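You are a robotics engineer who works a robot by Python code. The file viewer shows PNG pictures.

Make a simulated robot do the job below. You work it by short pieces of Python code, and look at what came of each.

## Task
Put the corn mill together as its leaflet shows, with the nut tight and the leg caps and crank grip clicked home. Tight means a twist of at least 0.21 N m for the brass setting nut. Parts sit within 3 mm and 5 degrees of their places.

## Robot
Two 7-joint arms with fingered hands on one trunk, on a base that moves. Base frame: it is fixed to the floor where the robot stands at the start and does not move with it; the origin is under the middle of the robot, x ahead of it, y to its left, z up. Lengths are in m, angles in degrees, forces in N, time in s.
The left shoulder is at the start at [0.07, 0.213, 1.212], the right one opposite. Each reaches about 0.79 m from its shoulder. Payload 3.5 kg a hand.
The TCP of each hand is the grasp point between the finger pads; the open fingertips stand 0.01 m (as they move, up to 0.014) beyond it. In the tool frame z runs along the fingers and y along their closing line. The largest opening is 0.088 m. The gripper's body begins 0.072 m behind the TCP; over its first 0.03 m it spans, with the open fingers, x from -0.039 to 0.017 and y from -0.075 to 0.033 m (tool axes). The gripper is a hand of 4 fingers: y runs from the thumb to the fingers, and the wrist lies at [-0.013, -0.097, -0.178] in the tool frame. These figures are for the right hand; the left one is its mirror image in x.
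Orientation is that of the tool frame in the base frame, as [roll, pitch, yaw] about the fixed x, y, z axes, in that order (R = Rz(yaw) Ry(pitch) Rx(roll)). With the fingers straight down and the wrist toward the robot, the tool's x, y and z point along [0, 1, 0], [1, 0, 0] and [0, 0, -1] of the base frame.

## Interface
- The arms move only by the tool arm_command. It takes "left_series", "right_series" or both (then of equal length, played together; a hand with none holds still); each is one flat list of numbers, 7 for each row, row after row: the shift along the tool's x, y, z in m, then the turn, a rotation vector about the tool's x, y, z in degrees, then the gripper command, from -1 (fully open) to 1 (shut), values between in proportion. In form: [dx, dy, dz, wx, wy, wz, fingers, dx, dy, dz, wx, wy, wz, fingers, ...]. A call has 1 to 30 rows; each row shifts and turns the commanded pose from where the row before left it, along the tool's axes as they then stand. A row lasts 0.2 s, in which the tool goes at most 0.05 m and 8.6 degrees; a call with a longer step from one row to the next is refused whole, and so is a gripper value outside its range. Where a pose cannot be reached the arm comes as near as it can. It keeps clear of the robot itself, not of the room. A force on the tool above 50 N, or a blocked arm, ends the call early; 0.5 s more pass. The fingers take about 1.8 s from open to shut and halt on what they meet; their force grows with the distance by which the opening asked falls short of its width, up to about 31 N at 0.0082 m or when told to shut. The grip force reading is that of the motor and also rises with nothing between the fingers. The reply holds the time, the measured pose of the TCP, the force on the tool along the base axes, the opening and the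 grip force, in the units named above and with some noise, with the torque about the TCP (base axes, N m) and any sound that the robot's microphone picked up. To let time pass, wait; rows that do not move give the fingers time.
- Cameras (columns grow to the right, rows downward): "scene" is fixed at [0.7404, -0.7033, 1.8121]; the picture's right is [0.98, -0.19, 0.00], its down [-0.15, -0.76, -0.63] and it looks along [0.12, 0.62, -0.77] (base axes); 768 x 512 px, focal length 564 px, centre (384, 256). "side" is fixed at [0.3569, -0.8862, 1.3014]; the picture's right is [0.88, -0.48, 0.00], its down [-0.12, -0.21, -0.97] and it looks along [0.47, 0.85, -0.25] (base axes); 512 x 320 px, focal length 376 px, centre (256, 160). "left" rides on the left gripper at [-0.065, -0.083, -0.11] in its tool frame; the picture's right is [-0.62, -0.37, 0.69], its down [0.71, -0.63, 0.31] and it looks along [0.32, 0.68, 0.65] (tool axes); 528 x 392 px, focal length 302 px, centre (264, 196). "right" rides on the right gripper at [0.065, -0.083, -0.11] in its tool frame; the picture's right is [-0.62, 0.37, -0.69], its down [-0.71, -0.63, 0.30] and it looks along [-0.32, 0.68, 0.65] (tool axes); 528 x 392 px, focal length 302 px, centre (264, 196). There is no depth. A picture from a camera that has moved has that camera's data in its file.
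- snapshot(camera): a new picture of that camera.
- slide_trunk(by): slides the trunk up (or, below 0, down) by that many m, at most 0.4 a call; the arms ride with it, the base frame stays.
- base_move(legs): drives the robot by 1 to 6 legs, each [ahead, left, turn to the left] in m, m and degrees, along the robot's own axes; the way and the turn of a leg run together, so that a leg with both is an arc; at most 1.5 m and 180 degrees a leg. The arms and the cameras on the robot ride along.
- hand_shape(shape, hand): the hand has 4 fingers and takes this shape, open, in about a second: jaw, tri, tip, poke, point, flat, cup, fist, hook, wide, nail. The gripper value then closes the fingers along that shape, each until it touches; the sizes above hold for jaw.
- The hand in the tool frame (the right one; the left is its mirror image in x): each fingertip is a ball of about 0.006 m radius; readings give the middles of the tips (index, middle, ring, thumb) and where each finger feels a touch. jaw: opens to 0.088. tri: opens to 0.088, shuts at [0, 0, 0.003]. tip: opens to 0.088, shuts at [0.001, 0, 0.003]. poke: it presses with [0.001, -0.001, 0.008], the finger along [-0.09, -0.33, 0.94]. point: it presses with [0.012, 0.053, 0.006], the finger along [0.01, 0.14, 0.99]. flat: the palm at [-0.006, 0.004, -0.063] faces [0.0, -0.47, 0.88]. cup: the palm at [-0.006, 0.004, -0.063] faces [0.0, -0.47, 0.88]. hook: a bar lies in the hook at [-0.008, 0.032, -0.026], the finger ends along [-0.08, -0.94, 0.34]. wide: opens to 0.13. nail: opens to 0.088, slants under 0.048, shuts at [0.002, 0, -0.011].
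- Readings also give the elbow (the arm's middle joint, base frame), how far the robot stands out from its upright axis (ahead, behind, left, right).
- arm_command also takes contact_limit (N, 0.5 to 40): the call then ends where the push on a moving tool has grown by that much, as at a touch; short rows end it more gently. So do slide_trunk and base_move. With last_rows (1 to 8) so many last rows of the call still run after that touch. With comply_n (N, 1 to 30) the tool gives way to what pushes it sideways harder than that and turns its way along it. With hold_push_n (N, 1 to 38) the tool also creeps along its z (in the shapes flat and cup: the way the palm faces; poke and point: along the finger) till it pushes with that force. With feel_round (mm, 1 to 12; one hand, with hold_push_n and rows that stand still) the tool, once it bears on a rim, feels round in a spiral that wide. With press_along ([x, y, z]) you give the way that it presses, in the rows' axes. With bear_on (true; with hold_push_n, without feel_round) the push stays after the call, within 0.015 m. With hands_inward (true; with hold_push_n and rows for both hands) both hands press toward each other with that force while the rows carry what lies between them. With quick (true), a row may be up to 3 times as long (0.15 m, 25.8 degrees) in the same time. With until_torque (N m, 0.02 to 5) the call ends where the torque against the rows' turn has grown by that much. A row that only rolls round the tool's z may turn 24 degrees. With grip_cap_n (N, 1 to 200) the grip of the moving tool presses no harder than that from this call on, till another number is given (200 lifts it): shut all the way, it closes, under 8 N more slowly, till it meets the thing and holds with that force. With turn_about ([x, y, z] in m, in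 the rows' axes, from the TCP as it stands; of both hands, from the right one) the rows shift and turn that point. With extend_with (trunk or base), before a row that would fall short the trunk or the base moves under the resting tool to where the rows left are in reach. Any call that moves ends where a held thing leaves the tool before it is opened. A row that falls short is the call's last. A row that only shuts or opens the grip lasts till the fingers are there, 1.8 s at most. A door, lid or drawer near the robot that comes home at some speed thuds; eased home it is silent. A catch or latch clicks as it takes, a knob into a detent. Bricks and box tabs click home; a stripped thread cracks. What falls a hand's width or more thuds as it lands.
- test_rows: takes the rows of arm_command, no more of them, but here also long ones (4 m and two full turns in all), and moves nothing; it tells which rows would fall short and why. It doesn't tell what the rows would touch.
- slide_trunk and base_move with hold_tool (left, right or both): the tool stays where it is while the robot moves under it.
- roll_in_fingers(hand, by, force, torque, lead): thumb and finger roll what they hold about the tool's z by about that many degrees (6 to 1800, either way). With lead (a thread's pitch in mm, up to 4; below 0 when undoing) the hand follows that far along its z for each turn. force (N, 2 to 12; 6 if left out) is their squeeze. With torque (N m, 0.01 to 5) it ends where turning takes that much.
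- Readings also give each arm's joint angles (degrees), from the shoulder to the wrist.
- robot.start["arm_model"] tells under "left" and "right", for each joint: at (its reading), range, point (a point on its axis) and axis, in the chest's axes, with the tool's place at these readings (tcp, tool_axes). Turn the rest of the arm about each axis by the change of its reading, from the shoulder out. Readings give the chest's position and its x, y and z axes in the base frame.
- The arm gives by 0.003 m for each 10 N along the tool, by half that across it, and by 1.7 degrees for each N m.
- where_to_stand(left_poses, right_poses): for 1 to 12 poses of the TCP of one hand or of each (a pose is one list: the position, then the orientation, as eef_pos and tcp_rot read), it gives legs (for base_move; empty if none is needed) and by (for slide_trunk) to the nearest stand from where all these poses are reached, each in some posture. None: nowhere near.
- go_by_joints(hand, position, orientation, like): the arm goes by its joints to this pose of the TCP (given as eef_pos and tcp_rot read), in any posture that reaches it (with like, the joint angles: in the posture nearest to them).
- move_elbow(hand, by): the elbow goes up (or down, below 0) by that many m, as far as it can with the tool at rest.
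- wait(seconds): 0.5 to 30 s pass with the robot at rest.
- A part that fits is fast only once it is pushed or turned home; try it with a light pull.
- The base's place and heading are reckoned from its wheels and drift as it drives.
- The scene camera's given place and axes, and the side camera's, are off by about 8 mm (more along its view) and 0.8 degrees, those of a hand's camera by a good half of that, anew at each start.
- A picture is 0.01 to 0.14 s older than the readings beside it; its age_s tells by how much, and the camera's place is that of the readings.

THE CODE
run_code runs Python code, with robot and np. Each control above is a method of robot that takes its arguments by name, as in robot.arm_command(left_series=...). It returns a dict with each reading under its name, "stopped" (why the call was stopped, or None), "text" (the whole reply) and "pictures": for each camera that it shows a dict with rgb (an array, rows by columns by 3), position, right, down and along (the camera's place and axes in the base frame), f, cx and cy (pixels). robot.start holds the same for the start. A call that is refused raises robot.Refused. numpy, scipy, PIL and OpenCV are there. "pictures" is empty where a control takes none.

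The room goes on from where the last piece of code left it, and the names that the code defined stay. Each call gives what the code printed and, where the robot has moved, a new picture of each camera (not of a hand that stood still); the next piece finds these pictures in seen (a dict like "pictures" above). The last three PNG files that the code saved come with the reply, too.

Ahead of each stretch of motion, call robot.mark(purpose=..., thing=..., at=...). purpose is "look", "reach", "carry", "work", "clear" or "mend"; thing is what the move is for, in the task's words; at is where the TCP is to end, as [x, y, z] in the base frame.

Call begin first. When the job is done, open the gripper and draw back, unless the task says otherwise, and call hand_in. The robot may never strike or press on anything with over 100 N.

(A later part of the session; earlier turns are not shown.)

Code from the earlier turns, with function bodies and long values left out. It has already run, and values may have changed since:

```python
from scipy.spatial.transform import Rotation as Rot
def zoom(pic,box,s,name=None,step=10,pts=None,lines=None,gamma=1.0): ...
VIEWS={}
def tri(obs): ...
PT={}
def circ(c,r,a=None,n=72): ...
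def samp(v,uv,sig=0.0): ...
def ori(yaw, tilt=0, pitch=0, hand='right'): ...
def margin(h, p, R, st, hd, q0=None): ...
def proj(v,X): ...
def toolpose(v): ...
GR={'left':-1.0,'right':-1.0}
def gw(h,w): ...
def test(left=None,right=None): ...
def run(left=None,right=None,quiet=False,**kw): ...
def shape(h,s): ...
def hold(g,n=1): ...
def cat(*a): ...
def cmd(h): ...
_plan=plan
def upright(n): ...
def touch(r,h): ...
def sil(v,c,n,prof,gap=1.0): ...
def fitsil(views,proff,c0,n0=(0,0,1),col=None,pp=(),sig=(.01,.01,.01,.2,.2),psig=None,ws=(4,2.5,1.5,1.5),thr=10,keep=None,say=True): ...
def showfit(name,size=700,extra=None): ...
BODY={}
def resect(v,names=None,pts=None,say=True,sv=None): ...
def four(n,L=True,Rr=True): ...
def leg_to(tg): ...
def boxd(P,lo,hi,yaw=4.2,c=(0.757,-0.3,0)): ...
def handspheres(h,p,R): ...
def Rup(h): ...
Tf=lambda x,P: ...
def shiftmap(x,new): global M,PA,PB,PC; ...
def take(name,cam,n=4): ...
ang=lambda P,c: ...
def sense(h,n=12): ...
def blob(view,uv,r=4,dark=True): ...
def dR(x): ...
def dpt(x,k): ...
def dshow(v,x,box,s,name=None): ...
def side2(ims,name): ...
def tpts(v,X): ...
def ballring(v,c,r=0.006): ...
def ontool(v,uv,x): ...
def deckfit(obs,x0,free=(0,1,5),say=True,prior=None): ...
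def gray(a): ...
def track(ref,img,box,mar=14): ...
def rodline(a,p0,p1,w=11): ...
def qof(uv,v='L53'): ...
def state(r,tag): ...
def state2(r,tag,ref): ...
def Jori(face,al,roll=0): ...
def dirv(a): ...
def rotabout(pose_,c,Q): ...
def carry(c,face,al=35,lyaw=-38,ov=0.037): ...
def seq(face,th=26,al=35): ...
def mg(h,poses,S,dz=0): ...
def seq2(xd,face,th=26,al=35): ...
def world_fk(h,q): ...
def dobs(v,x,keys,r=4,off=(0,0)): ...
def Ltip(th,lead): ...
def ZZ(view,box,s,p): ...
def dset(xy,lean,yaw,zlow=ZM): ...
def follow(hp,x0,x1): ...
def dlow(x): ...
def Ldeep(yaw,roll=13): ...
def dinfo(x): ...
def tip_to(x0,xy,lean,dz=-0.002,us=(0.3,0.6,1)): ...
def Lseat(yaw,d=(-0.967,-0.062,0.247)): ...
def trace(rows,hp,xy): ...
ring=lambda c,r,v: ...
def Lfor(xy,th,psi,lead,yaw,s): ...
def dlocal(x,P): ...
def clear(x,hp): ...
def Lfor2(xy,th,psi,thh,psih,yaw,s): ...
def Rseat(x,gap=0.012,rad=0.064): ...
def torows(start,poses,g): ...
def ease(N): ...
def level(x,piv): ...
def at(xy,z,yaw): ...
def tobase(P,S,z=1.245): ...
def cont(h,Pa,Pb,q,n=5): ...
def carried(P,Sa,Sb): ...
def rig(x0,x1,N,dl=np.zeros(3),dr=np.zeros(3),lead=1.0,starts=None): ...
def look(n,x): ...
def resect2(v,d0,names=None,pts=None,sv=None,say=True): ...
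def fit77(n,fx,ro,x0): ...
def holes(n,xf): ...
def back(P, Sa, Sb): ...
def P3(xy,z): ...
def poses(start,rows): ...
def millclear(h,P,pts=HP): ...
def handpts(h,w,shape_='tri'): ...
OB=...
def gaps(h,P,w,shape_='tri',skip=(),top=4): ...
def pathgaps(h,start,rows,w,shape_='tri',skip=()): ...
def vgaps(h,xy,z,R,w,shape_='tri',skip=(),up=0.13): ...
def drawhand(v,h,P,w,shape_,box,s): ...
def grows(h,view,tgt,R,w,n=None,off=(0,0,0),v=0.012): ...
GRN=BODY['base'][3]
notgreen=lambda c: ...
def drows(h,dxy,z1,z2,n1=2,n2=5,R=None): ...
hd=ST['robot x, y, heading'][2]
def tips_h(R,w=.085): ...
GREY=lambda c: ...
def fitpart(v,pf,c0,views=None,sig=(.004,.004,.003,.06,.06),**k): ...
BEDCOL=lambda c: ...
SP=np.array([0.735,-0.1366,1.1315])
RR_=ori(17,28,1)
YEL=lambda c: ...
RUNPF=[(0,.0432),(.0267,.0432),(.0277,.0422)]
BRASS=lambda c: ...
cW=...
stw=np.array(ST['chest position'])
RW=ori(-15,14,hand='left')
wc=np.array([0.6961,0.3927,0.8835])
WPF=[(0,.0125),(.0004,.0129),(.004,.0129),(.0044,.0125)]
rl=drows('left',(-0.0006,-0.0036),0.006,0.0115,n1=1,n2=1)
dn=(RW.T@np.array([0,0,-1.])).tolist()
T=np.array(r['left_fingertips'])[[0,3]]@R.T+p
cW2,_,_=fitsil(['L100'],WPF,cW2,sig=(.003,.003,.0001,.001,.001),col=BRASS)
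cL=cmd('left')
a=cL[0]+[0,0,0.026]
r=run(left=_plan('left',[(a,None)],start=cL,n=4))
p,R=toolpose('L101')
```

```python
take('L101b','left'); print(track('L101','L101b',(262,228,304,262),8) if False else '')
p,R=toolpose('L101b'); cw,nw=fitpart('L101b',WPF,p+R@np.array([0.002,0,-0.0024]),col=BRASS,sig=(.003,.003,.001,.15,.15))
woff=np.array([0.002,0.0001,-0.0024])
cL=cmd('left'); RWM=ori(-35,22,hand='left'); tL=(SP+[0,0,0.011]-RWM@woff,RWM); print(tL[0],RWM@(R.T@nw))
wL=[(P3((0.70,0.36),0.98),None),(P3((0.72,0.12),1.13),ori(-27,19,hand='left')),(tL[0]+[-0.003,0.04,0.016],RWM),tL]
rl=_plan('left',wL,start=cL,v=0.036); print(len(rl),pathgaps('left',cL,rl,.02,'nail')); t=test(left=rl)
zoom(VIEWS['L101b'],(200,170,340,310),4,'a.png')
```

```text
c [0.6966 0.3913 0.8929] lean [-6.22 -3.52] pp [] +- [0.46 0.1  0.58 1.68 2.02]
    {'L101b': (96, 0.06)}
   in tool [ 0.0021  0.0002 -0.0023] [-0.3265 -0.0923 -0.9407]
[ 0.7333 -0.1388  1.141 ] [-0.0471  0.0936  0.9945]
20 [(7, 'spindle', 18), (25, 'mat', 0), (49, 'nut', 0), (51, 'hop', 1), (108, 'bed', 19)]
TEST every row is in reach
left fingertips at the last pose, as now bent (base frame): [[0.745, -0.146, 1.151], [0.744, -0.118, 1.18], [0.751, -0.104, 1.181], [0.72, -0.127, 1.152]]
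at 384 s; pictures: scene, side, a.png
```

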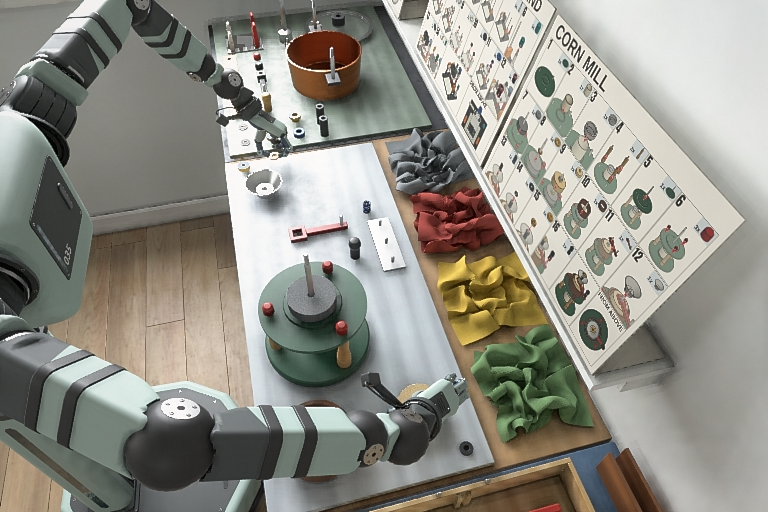

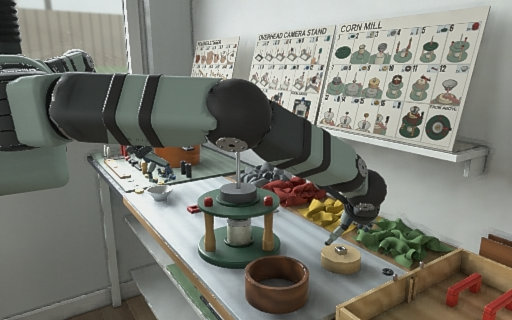

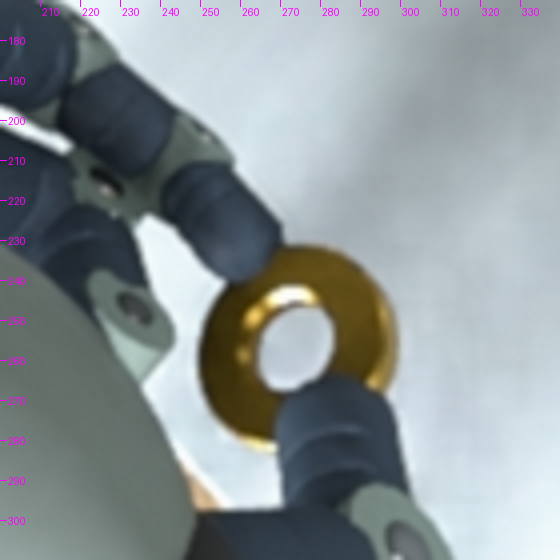

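```python
nwt=R.T@nw; RWM=ori(-35,20,hand='left'); RWM=Rot.from_rotvec(0.8*Rot.from_matrix(upright(RWM@nwt)).as_rotvec()).as_matrix()@RWM
tL=(SP+[0,0,0.011]-RWM@woff,RWM); print(RWM@nwt,RWM.T@[0,0,1])
wL=[(P3((0.70,0.36),0.98),None),(P3((0.72,0.12),1.13),ori(-27,18,hand='left')),(tL[0]+[-0.003,0.04,0.016],RWM),tL]
rl=_plan('left',wL,start=cL,v=0.036)
robot.mark(purpose='carry',thing='brass washer',at=[float(v) for v in tL[0]])
r=run(left=rl); touch(r,'left')
four('102',Rr=False)
p,R=toolpose('L102'); cw,nw=fitpart('L102',WPF,p+R@woff,col=BRASS,sig=(.003,.003,.0007,.1,.1))
side2([zoom(VIEWS['L102'],(220,200,400,340),5,pts=[proj('L102',SP),proj('L102',cw)],lines=[proj('L102',circ(SP+[0,0,-z],rr_,n=20)) for z,rr_ in((0,.0035),(.025,.0049),(.1075,.0049))]),zoom(VIEWS['sd102'],(218,120,258,165),16,pts=[proj('sd102',cw),proj('sd102',SP)],lines=[sil('sd102',cw,nw,WPF,1.5)[2]])],'a.png')
zoom(VIEWS['sc102'],(280,225,335,275),14,'b.png',pts=[proj('sc102',cw),proj('sc102',SP)],lines=[sil('sc102',cw,nw,WPF,1.5)[2]])
```

```text
[-0.0134  0.0131  0.9998] [-0.3298 -0.0739 -0.9411]
t 389.4 stopped None
  > left joints allow a turn about the tool's z of: [90.0, -40.0]
  left [0.7339, -0.1374, 1.142] [-175.6, 19.3, 56.3] F [0.1, -0.5, -0.2] T [-0.01, 0.01, -0.04] w 0.0174 g 2.9 q [148.2, -4.3, 26.2, 101.1, -13.0, -17.7, 1.3] el [0.5067, 0.1116, 1.4794]
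   cam-tcp [ 0.7345 -0.1383  1.1406] [-175.43   19.44   56.36]
[[-0.0026, 0.0143, -0.0102], [0.0068, -0.0033, -0.0444], [0.0219, -0.0047, -0.0519], [-0.0019, -0.0172, -0.0108]] ['left_touch: [[-0.0006, 0.0103, -0.0078], -, -, [0.0003, -0.0136, -0.0051]]']
c [ 0.7363 -0.1361  1.1424] lean [-1.61  0.68] pp [] +- [0.33 0.13 0.53 1.39 2.49]
    {'L102': (95, 0.11)}
   in tool [ 0.0021  0.0001 -0.0027] [-0.3381 -0.1049 -0.9352]
at 389 s; pictures: scene, left, side, a.png, b.png
```

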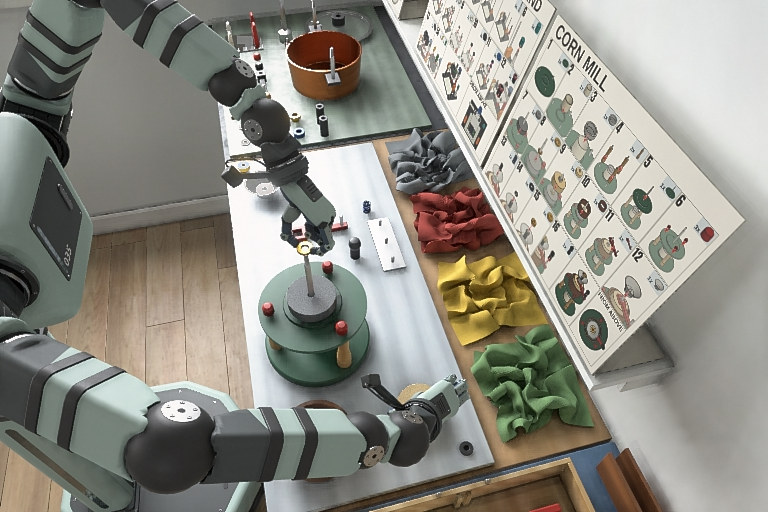

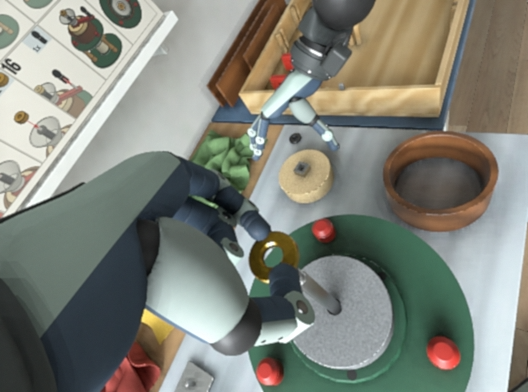

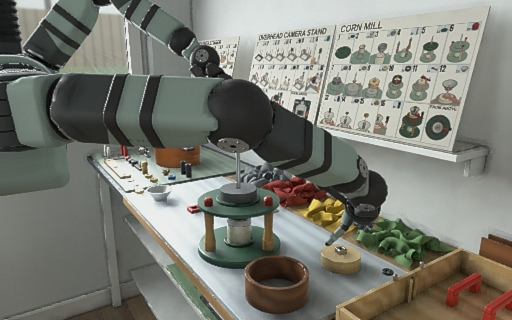

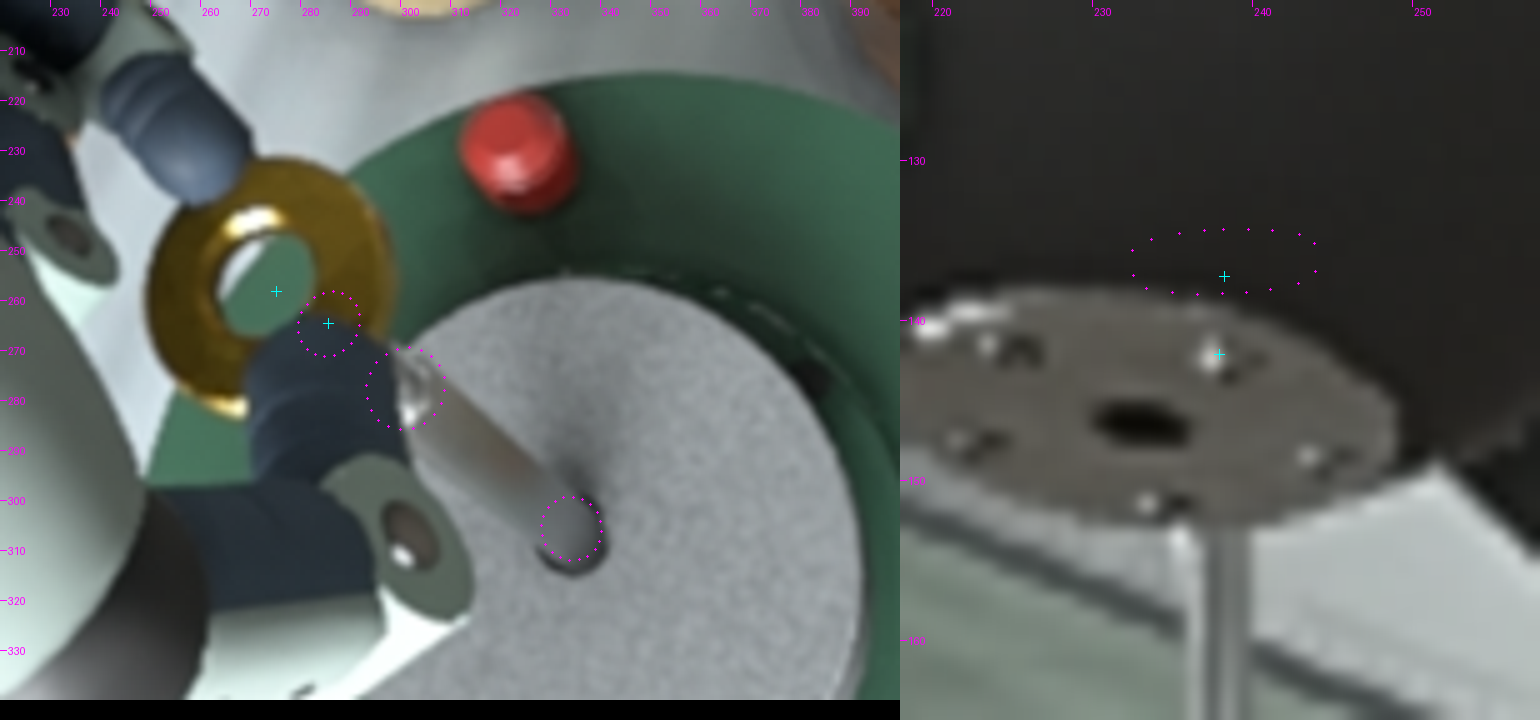

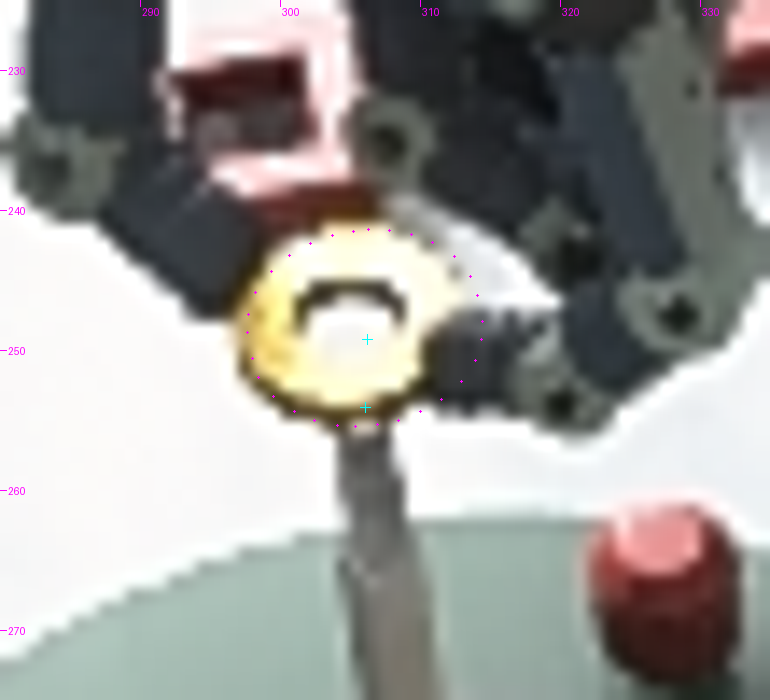

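```python
BODY['deck']=(np.array([0.7352,-0.1366,0.9868]),np.array([0,0,1.]),[(0,.0948),(.008,.0948)],GRN)
MILL=['dcapA','dcapB','dcapC','deck']
resect('L102',MILL)
hw=tri([('L102',(271.3,255.3)),('sc102',(305.0,247.9))]); print(hw,[np.round(proj(v,hw),1) for v in('L102','sc102')])
cw,nw,_=fitsil(['L102'],WPF,cw,nw,col=BRASS,sig=(.003,.003,.003,.1,.1))
cw2,nw2,_=fitsil(['L102','sc102'],WPF,cw,nw,sig=(.003,.003,.003,.1,.1),keep=lambda v,e,t,a:(BRASS(samp(v,e+(proj(v,cw)-e)*.12)) if v=='L102' else (e[:,0]<309)&(e[:,1]>245)&((e[:,0]<303.5)|(e[:,0]>308))))
showfit('a.png',500,extra=circ(cw2+[0,0,.0044],.0058,n=24)); print(SP)
```

```text
L102 dv [ 0.5 -0.2 -2.9] [-0.04 -0.03  0.06] {'dcapA': (51, 0.47), 'dcapB': (57, 0.57), 'dcapC': (51, 0.51), 'deck': (159, 0.2)}
[ 0.7352 -0.136   1.1465] [array([272.4, 255.3]), array([305.3, 247.6])]
c [ 0.7365 -0.1361  1.1402] lean [-0.86  0.68] pp [] +- [0.48 0.17 0.77 1.55 2.46]
    {'L102': (96, 0.09)}
c [ 0.7364 -0.1361  1.1403] lean [-0.75  1.31] pp [] +- [0.43 0.15 0.69 1.44 2.34]
    {'L102': (98, 0.08), 'sc102': (11, 0.6)}
[ 0.735  -0.1366  1.1315]
at 389 s; pictures: a.png
```

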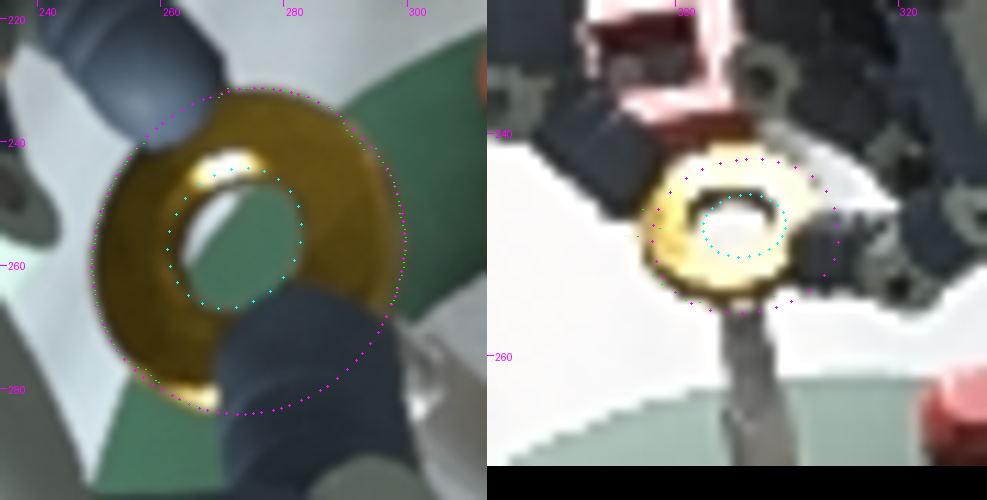

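```python
cL=cmd('left'); w0=cL[0]+cL[1]@woff; z0=1.142
R1=cL[1]@Rot.from_euler('y',-8,degrees=True).as_matrix(); print(R1.T@[0,0,1])
def wp(z,R,d=(0,-0.0005)): return (w0+[d[0],d[1],z-z0]-R@woff,R)
p1,p2,p3,p4=wp(1.138,cL[1]),wp(1.100,cL[1]),wp(1.07,R1),wp(1.028,R1)
rl=cat(_plan('left',[p1],start=cL,n=1,ease=False),_plan('left',[p2],start=p1,n=9,ease=False),_plan('left',[p3],start=p2,n=6,ease=False),_plan('left',[p4],start=p3,n=8,ease=False))
print(pathgaps('left',cL,rl,.02,'nail')); t=test(left=rl)
robot.mark(purpose='carry',thing='brass washer',at=[float(v) for v in p4[0]])
r=run(left=rl,contact_limit=4); touch(r,'left')
four('103',Rr=False)
side2([zoom(VIEWS['L103'],(180,130,400,350),3.5),zoom(VIEWS['sc103'],(275,245,350,325),9.6)],'a.png')
```

```text
[-0.4578 -0.0749 -0.8859]
[(-6, 'bed', 23), (2, 'spindle', 6), (16, 'boss', 23), (23, 'deck', 23), (41, 'capA', 23)]
TEST every row is in reach
left fingertips at the last pose, as now bent (base frame): [[0.746, -0.146, 1.035], [0.748, -0.118, 1.063], [0.755, -0.104, 1.063], [0.721, -0.128, 1.038]]
t 394.7 stopped None
  > left joints allow a turn about the tool's z of: [90.0, -50.0]
  left [0.7339, -0.1408, 1.0268] [-175.1, 27.1, 57.1] F [-0.5, 0.2, -0.1] T [-0.02, -0.01, -0.04] w 0.0174 g 2.5 q [129.1, -3.9, 22.5, 100.1, -17.6, -4.6, -5.5] el [0.5727, 0.1163, 1.4103]
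   cam-tcp [ 0.7326 -0.1386  1.0257] [-175.01   27.01   57.11]
[[-0.0026, 0.0143, -0.0102], [0.0068, -0.0033, -0.0444], [0.0219, -0.0047, -0.0519], [-0.0019, -0.0172, -0.0108]] ['left_touch: [[0.0009, 0.0109, -0.0062], -, -, [0.0008, -0.013, -0.0055]]']
at 395 s; pictures: scene, left, side, a.png
```

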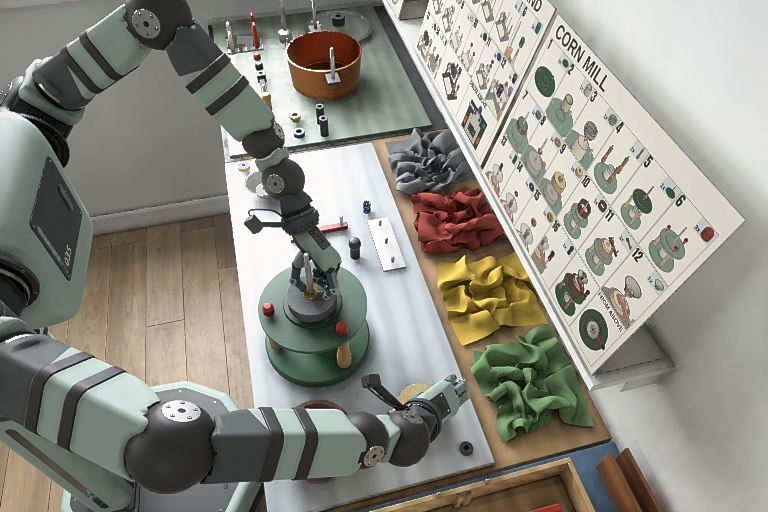

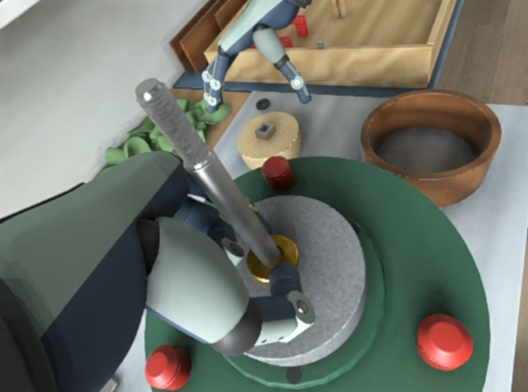

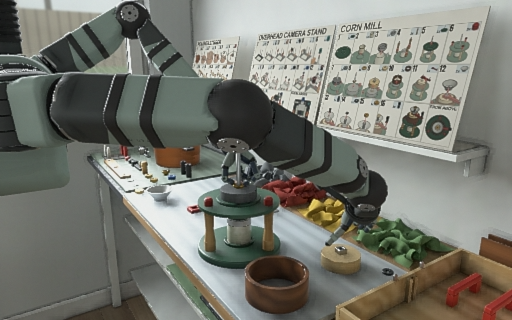

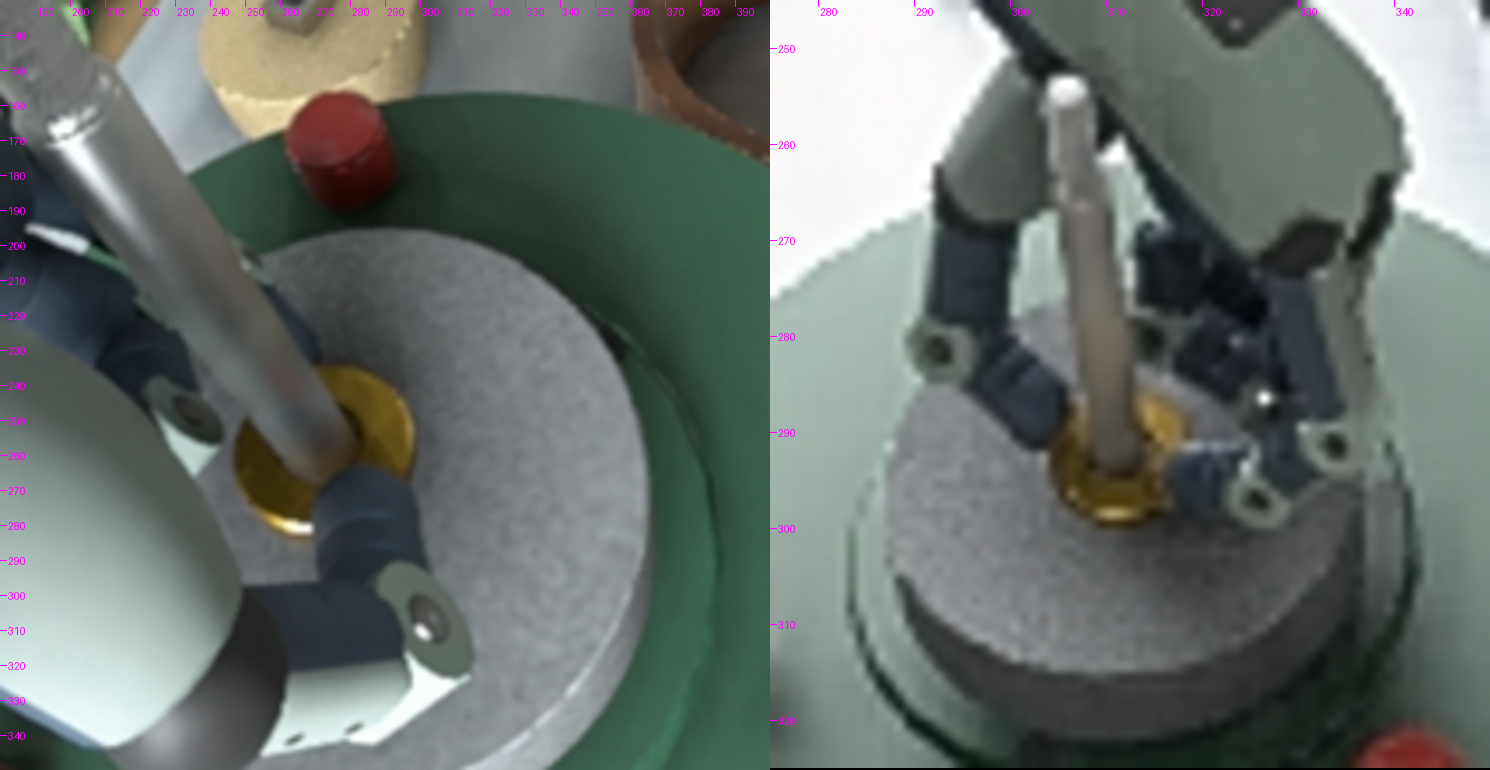

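```python
CK=np.array([PT[k] for k in('ckA','ckB','ckC','ckD')]); ce=CK.mean(0); cdir=np.degrees(np.arctan2(*(PT['cpin']-ce)[1::-1])); print(ce,cdir)
cL,cR=cmd('left'),cmd('right')
tL=(P3(ce+0.037*dirv(cdir),0.935),ori(cdir-90,hand='left'))
a=cL[0]-0.035*cL[1][:,2]+0.008*cL[1][:,0]
wL=[(a,None),(P3((0.765,-0.02),1.08),ori(-55,15,hand='left')),(P3((0.763,0.125),1.01),ori(-82,2,hand='left')),tL]
rl=cat(hold(gw('left',.034),2),_plan('left',wL,start=cL)); rl[:,6]=gw('left',.034)
tg=P3(PT['run'],0.8905)+0.002*dirv(107)
r0=grows('right','R98',tg,RR_,.104,n=8)
rr=cat(hold(GR['right'],len(rl)-8),r0)
print(len(rl),pathgaps('left',cL,rl,.034,'nail',skip=('bed',))); t=test(left=rl,right=rr)
for y in(3,): print([int(margin('left',P3(SP+0.037*dirv(93),z),ori(y,hand='left'),stw,hd,np.array([130,0,25,100,-20,0,-10.]))[0]) for z in(1.15,1.06)])
robot.mark(purpose='reach',thing='runner stone',at=[float(v) for v in tg])
r=run(left=rl,right=rr)
r=run(right=hold(1.,2),grip_cap_n=19); touch(r,'right')
shape('left','tri')
four('104')
c104,n104=fitpart('R104',RUNPF,P3(PT['run'],.8708),views=['R104'],col=YEL,sig=(.004,.004,.0003,.003,.003))
zoom(VIEWS['sc104'],(270,240,360,330),8,'a.png')
```

```text
[0.7247 0.1387 0.882 ] 4.270327904309193
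right err [-1.4403  0.3554 -0.3535]
16 [(4, 'spindle', 0), (14, 'boss', 0), (21, 'deck', 0), (38, 'capC', 0), (41, 'capA', 0)]
TEST every row is in reach
left fingertips at the last pose, as now bent (base frame): [[0.761, 0.127, 0.945], [0.769, 0.145, 0.98], [0.782, 0.148, 0.987], [0.759, 0.158, 0.946]]
right fingertips at the last pose, as now bent (base frame): [[0.949, -0.296, 0.897], [0.953, -0.307, 0.89], [0.958, -0.32, 0.887], [0.834, -0.335, 0.895]]
[19, 18]
t 399.8 stopped None
  > left joints allow a turn about the tool's z of: [130.0, -310.0]
  > right joints allow a turn about the tool's z of: [80.0, -20.0]
  left [0.7627, 0.1415, 0.935] [179.7, 0.2, 4.5] F [0.2, -0.5, -0.1] T [0.01, 0.01, 0.01] w 0.033 g 0.1 q [114.9, 16.4, -8.4, 84.0, -44.5, -31.1, -80.5] el [0.5966, 0.2339, 1.3349]
   cam-tcp [0.761  0.1421 0.934 ] [179.91   0.25   4.53]
t 399.8 stopped None
  > left joints allow a turn about the tool's z of: [130.0, -310.0]
  > right joints allow a turn about the tool's z of: [80.0, -20.0]
  right [0.8933, -0.3165, 0.8902] [178.6, -28.1, 107.6] F [-0.4, 0.3, 0.0] T [0.04, 0.0, 0.0] w 0.0991 g 0.1 q [84.6, 37.2, 49.7, 51.4, -0.1, -32.4, -49.5] el [0.5713, -0.4381, 1.2043]
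   cam-tcp [ 0.8927 -0.3153  0.8898] [178.81 -27.99 107.57]
t 401.1 stopped None
  > right joints allow a turn about the tool's z of: [80.0, -20.0]
  right [0.8939, -0.3153, 0.8917] [178.4, -28.0, 107.6] F [3.6, 0.8, 3.1] T [0.0, -0.05, -0.01] w 0.0853 g 13.5 q [84.6, 37.3, 49.7, 51.6, -0.3, -32.2, -49.6] el [0.5713, -0.4381, 1.2043]
   cam-tcp [ 0.8933 -0.3159  0.8902] [178.52 -28.01 107.51]
[[0.0052, 0.0493, 0.002], [-0.0088, 0.0443, 0.0034], [-0.0237, 0.0413, 0.0001], [0.0001, -0.053, 0.0005]] ['right_touch: [[0.0043, 0.0393, -0.0066], [-0.0083, 0.0401, 0.0029], [-0.0223, 0.0375, 0.0], [-0.0002, -0.0439, -0.0105]]']
left tri 0.0794 [[-0.0058, 0.0481, 0.0032], [0.0067, 0.0449, 0.0038], [0.0205, -0.0064, -0.0465], [-0.0004, -0.049, 0.0008]]
c [ 0.892  -0.3172  0.8702] lean [0.07 0.05] pp [] +- [0.07 0.06 0.12 0.15 0.15]
    {'R104': (284, 0.15)}
   in tool [-0.0107 -0.0013  0.0166] [ 0.4689  0.0181 -0.883 ]
at 403 s; pictures: scene, right, left, side, a.png
```

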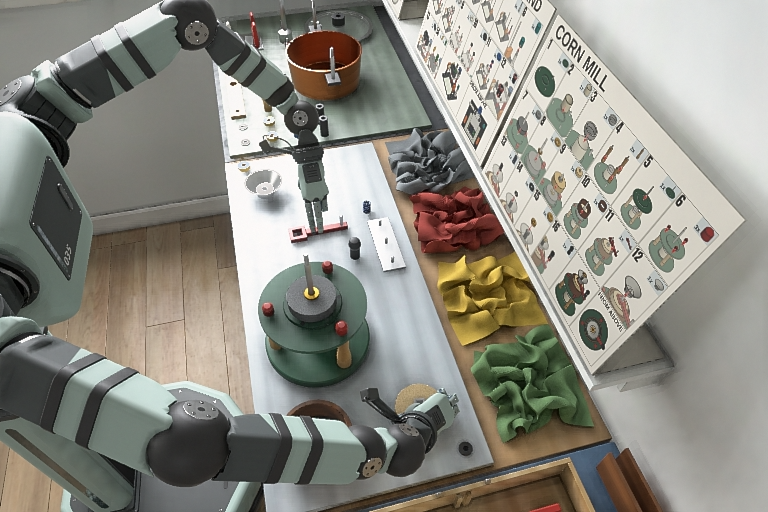

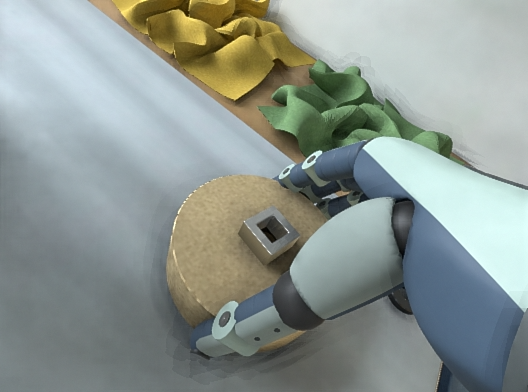

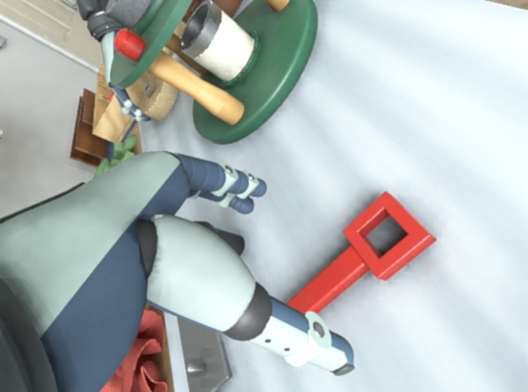

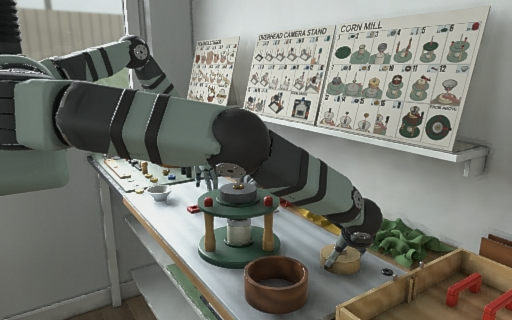

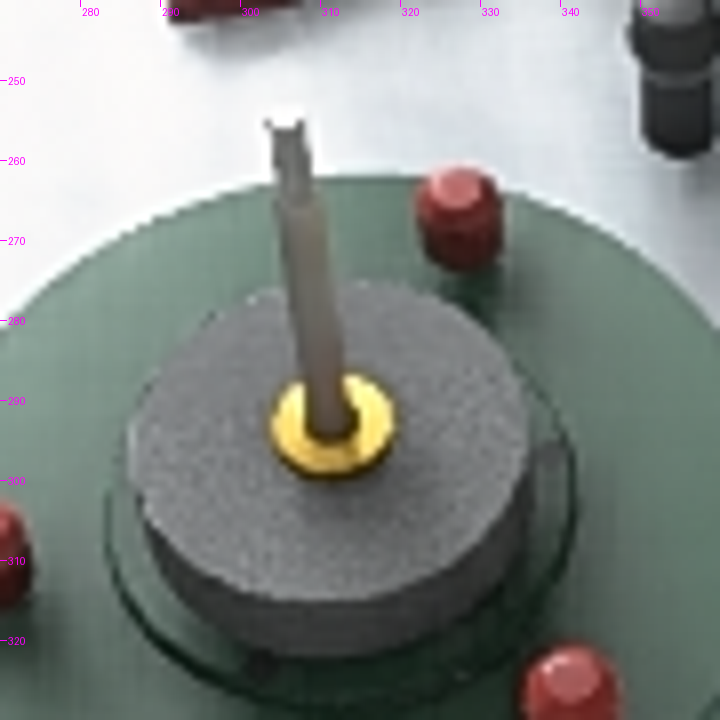

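```python
cR=cmd('right'); a=cR[0]+[0,0,0.02]
robot.mark(purpose='carry',thing='runner stone',at=[float(v) for v in a])
r=run(right=_plan('right',[(a,None)],start=cR,n=4)); touch(r,'right')
take('R105','right'); take('sd105','side')
c105,n105=fitpart('R105',RUNPF,c104+toolpose('R105')[0]-toolpose('R104')[0],views=['R105','sd105'],col=YEL); showfit('a.png',600)
```

```text
t 406.9 stopped None
  > right joints allow a turn about the tool's z of: [80.0, -20.0]
  right [0.8931, -0.3166, 0.911] [179.0, -28.1, 107.5] F [0.2, 0.2, -4.7] T [0.0, -0.01, 0.01] w 0.0833 g 18.8 q [88.6, 38.8, 48.4, 55.3, 1.6, -31.8, -49.1] el [0.5713, -0.4485, 1.2173]
   cam-tcp [ 0.8917 -0.3156  0.9101] [179.06 -28.09 107.34]
[[0.0053, 0.0434, 0.0033], [-0.009, 0.0439, 0.0033], [-0.0232, 0.0416, -0.0001], [-0.0013, -0.0496, 0.0012]] ['right_touch: [[0.0048, 0.0411, -0.0056], [-0.0079, 0.0409, 0.0039], [-0.0224, 0.0376, 0.0012], [0.0001, -0.0441, -0.0098]]']
c [ 0.8912 -0.3163  0.8887] lean [-0.25 -2.1 ] pp [] +- [0.09 0.07 0.16 0.34 0.26]
    {'R105': (293, 0.14), 'sd105': (83, 0.54)}
   in tool [-0.0106 -0.0009  0.0185] [ 0.4409 -0.0005 -0.8976]
at 407 s; pictures: scene, right, side, a.png
```

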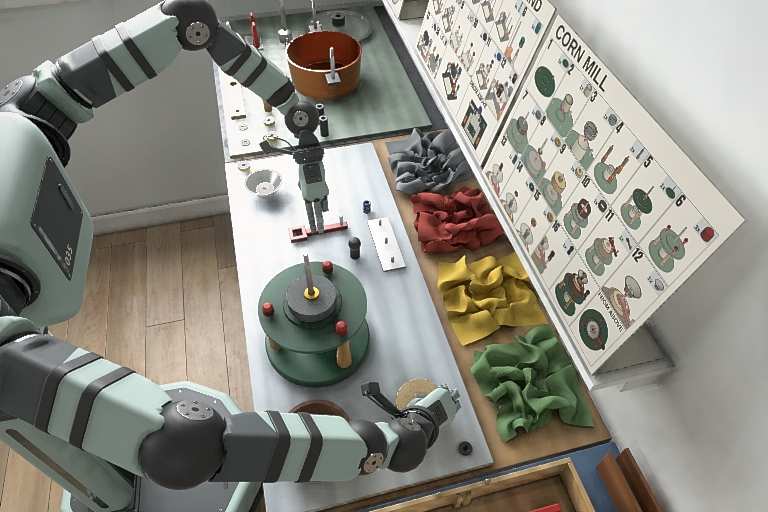

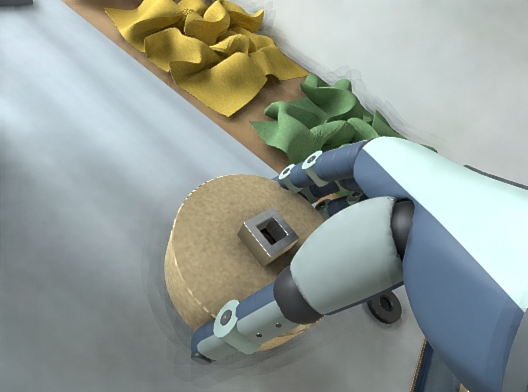

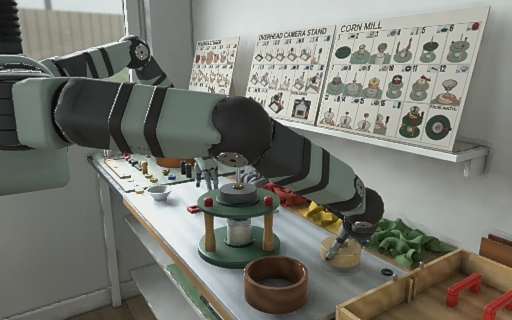

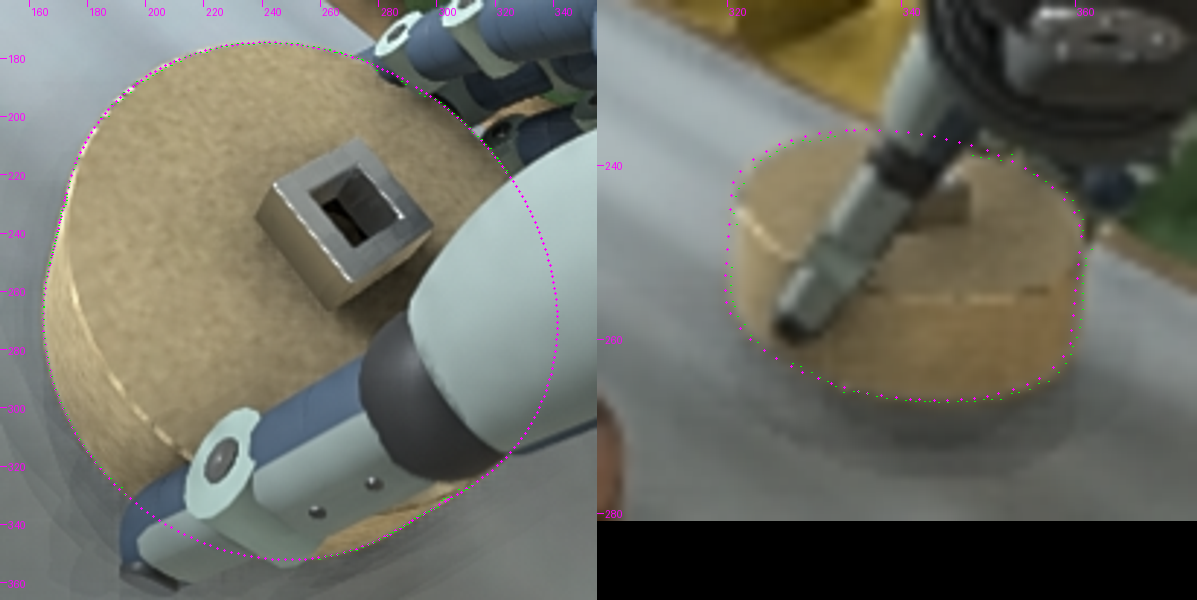

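```python
for k in('run','runboss'): OB.pop(k)
p,R=toolpose('R105'); hold_off=R.T@(c105-p); nt=R.T@n105
cR=cmd('right'); RM=ori(27.5,28,1); RM=Rot.from_rotvec(0.75*Rot.from_matrix(upright(RM@nt)).as_rotvec()).as_matrix()@RM
tR=(SP+[0,0,0.011]-RM@hold_off,RM); print(tR[0],RM.T@[0,0,1])
wR=[(P3((0.885,-0.31),1.02),None),(P3((0.815,-0.23),1.16),RM),(tR[0]+[0.014,-0.016,0.012],RM),tR]
rr=_plan('right',wR,start=cR,v=0.033); print(len(rr),pathgaps('right',cR,rr,.087,'wide')); t=test(right=rr)
print([round(float(np.hypot(max(np.linalg.norm((P[0]+P[1]@hold_off-SP)[:2])-.048,0),max((P[0]+P[1]@hold_off)[2]-SP[2],0)))*1e3) for P in poses(cR,rr)])
robot.mark(purpose='carry',thing='runner stone',at=[float(v) for v in tR[0]])
r=run(right=rr); touch(r,'right')
four('106',L=False); resect('R106',MILL)
p,R=toolpose('R106'); c106,n106=fitpart('R106',RUNPF,p+R@hold_off,views=['R106'],col=YEL,sig=(.003,.003,.002,.03,.03))
cs,ns,_=fitsil(['sd106','sc106'],RUNPF,c106,sig=(.003,.003,.002,.03,.03),col=YEL); showfit('a.png',600)
```

```text
[ 0.7352 -0.1352  1.1638] [ 0.4481  0.004  -0.894 ]
15 [(33, 'mat', 0), (46, 'spindle', 14), (67, 'hoop', 0), (110, 'deck', 0), (116, 'capC', 0)]
TEST every row is in reach
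right fingertips at the last pose, as now bent (base frame): [[0.772, -0.109, 1.164], [0.778, -0.12, 1.156], [0.781, -0.135, 1.153], [0.691, -0.158, 1.162]]
[191, 190, 187, 183, 178, 165, 147, 125, 101, 76, 50, 25, 23, 18, 11]
t 413.5 stopped None
  > right joints allow a turn about the tool's z of: [120.0, -230.0]
  right [0.7355, -0.1347, 1.165] [179.6, -26.8, 117.5] F [0.0, 0.4, -3.7] T [0.02, -0.01, 0.03] w 0.0834 g 19.0 q [135.4, 44.0, 54.5, 114.1, 29.2, -15.6, -26.7] el [0.4985, -0.4681, 1.3945]
   cam-tcp [ 0.7343 -0.1334  1.1626] [179.69 -26.73 117.48]
[[0.0053, 0.0434, 0.0033], [-0.009, 0.0439, 0.0033], [-0.0229, 0.0399, 0.0005], [-0.0013, -0.0496, 0.0012]] ['right_touch: [[0.0051, 0.0404, -0.0055], [-0.0079, 0.0404, 0.0038], [-0.0209, 0.0364, 0.0013], [0.0001, -0.0442, -0.0084]]']
R106 dv [ 1.7 -1.1 -1.9] [-0.06 -0.12 -0.  ] {'dcapB': (21, 1.35), 'dcapC': (75, 0.28), 'deck': (91, 0.12)}
c [ 0.7349 -0.1347  1.1395] lean [ 1.83 -2.44] pp [] +- [0.11 0.08 0.21 0.39 0.28]
    {'R106': (227, 0.1)}
   in tool [-0.0116 -0.0001  0.02  ] [ 0.4024  0.0136 -0.9153]
c [ 0.7331 -0.1352  1.1421] lean [ 1.57 -2.36] pp [] +- [0.35 0.47 0.44 0.66 0.74]
    {'sd106': (78, 0.17), 'sc106': (55, 0.15)}
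at 414 s; pictures: scene, right, side, a.png
```

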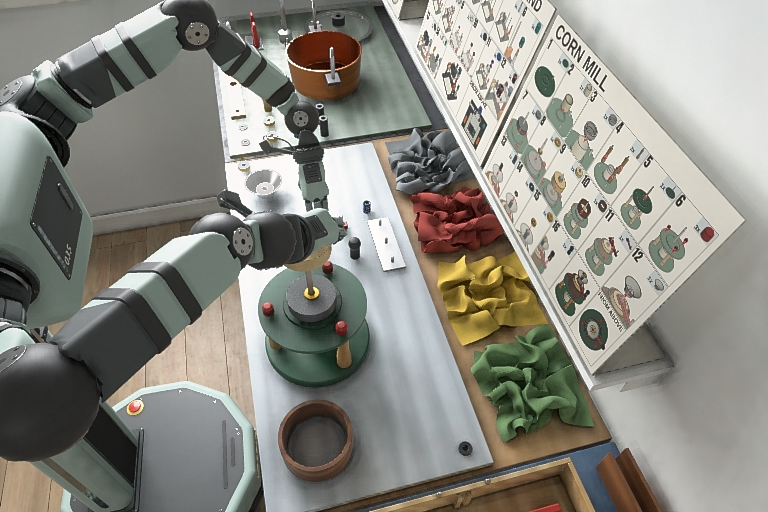

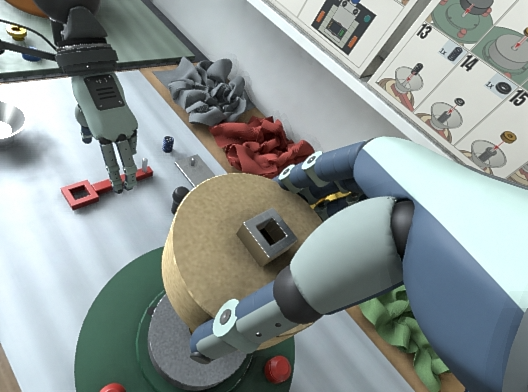

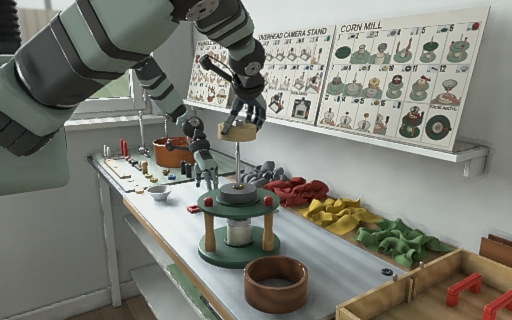

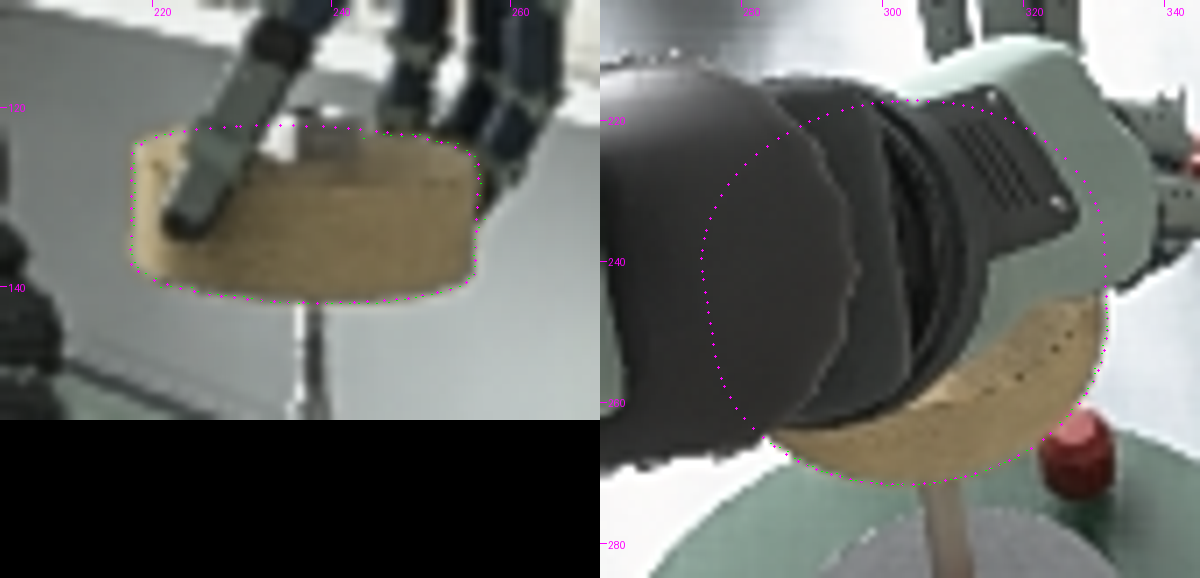

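```python
cR=cmd('right'); cm=np.array([0.7339,-0.135,1.1415]); nm=(n106+ns)/2; nm/=np.linalg.norm(nm)
hold_off=np.array([-0.0116,-0.0001,0.02]); w0=cR[0]+cR[1]@hold_off
Q=Rot.from_rotvec(0.9*Rot.from_matrix(upright(nm)).as_rotvec()).as_matrix(); R1=Q@cR[1]; R2=R1@Rot.from_euler('y',2.5,degrees=True).as_matrix(); print(R1.T@[0,0,1],R2.T@[0,0,1])
d=SP[:2]-cm[:2]
def wp(z,R,e=(0,0)): return (w0+[d[0]+e[0],d[1]+e[1],z-cm[2]]-R@hold_off,R)
p1,p2,p3=wp(1.1365,R1),wp(1.085,R1,(0.0002,-0.0003)),wp(1.026,R2,(0.0004,-0.0008))
rr=cat(_plan('right',[p1],start=cR,n=2,ease=False),_plan('right',[p2],start=p1,n=12,ease=False),_plan('right',[p3],start=p2,n=12,ease=False))
print(pathgaps('right',cR,rr,.087,'wide'))
robot.mark(purpose='carry',thing='runner stone',at=[float(v) for v in p3[0]])
r=run(right=rr,contact_limit=4.5); touch(r,'right')
four('107',L=False)
zoom(VIEWS['sd107'],(190,115,290,225),8,'a.png')
```

```text
[ 0.4062  0.0107 -0.9137] [ 0.4457  0.0107 -0.8951]
[(11, 'bed', 25), (13, 'spindle', 22), (28, 'boss', 25), (35, 'deck', 25), (37, 'capB', 25)]
t 422.2 stopped stopped in row 26 (right hand): the force on the tool changed by as much as was asked; the commanded pose now lies on the row's line, as far along as the tool got
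  > right joints allow a turn about the tool's z of: [140.0, -210.0]
  > stopped in row 26 (right hand): the force on the tool changed by as much as was asked; the commanded pose now lies on the row's line, as far along as the tool got
  right [0.7378, -0.1364, 1.0518] [179.3, -26.2, 117.7] F [-0.4, 1.7, -2.4] T [-0.04, -0.04, -0.01] w 0.0838 g 19.3 q [121.6, 43.3, 47.5, 115.5, 18.8, -2.1, -36.3] el [0.5324, -0.4632, 1.3488]
   cam-tcp [ 0.7364 -0.135   1.0504] [179.33 -26.26 117.64]
[[0.0061, 0.0445, 0.0032], [-0.009, 0.0439, 0.0033], [-0.0243, 0.04, 0.0011], [-0.0006, -0.0501, 0.0012]] ['right_touch: [[0.006, 0.041, -0.0042], [-0.0088, 0.0415, 0.005], [-0.0219, 0.0366, 0.002], [-0.0003, -0.0433, -0.0072]]']
at 423 s; pictures: scene, right, side, a.png
```

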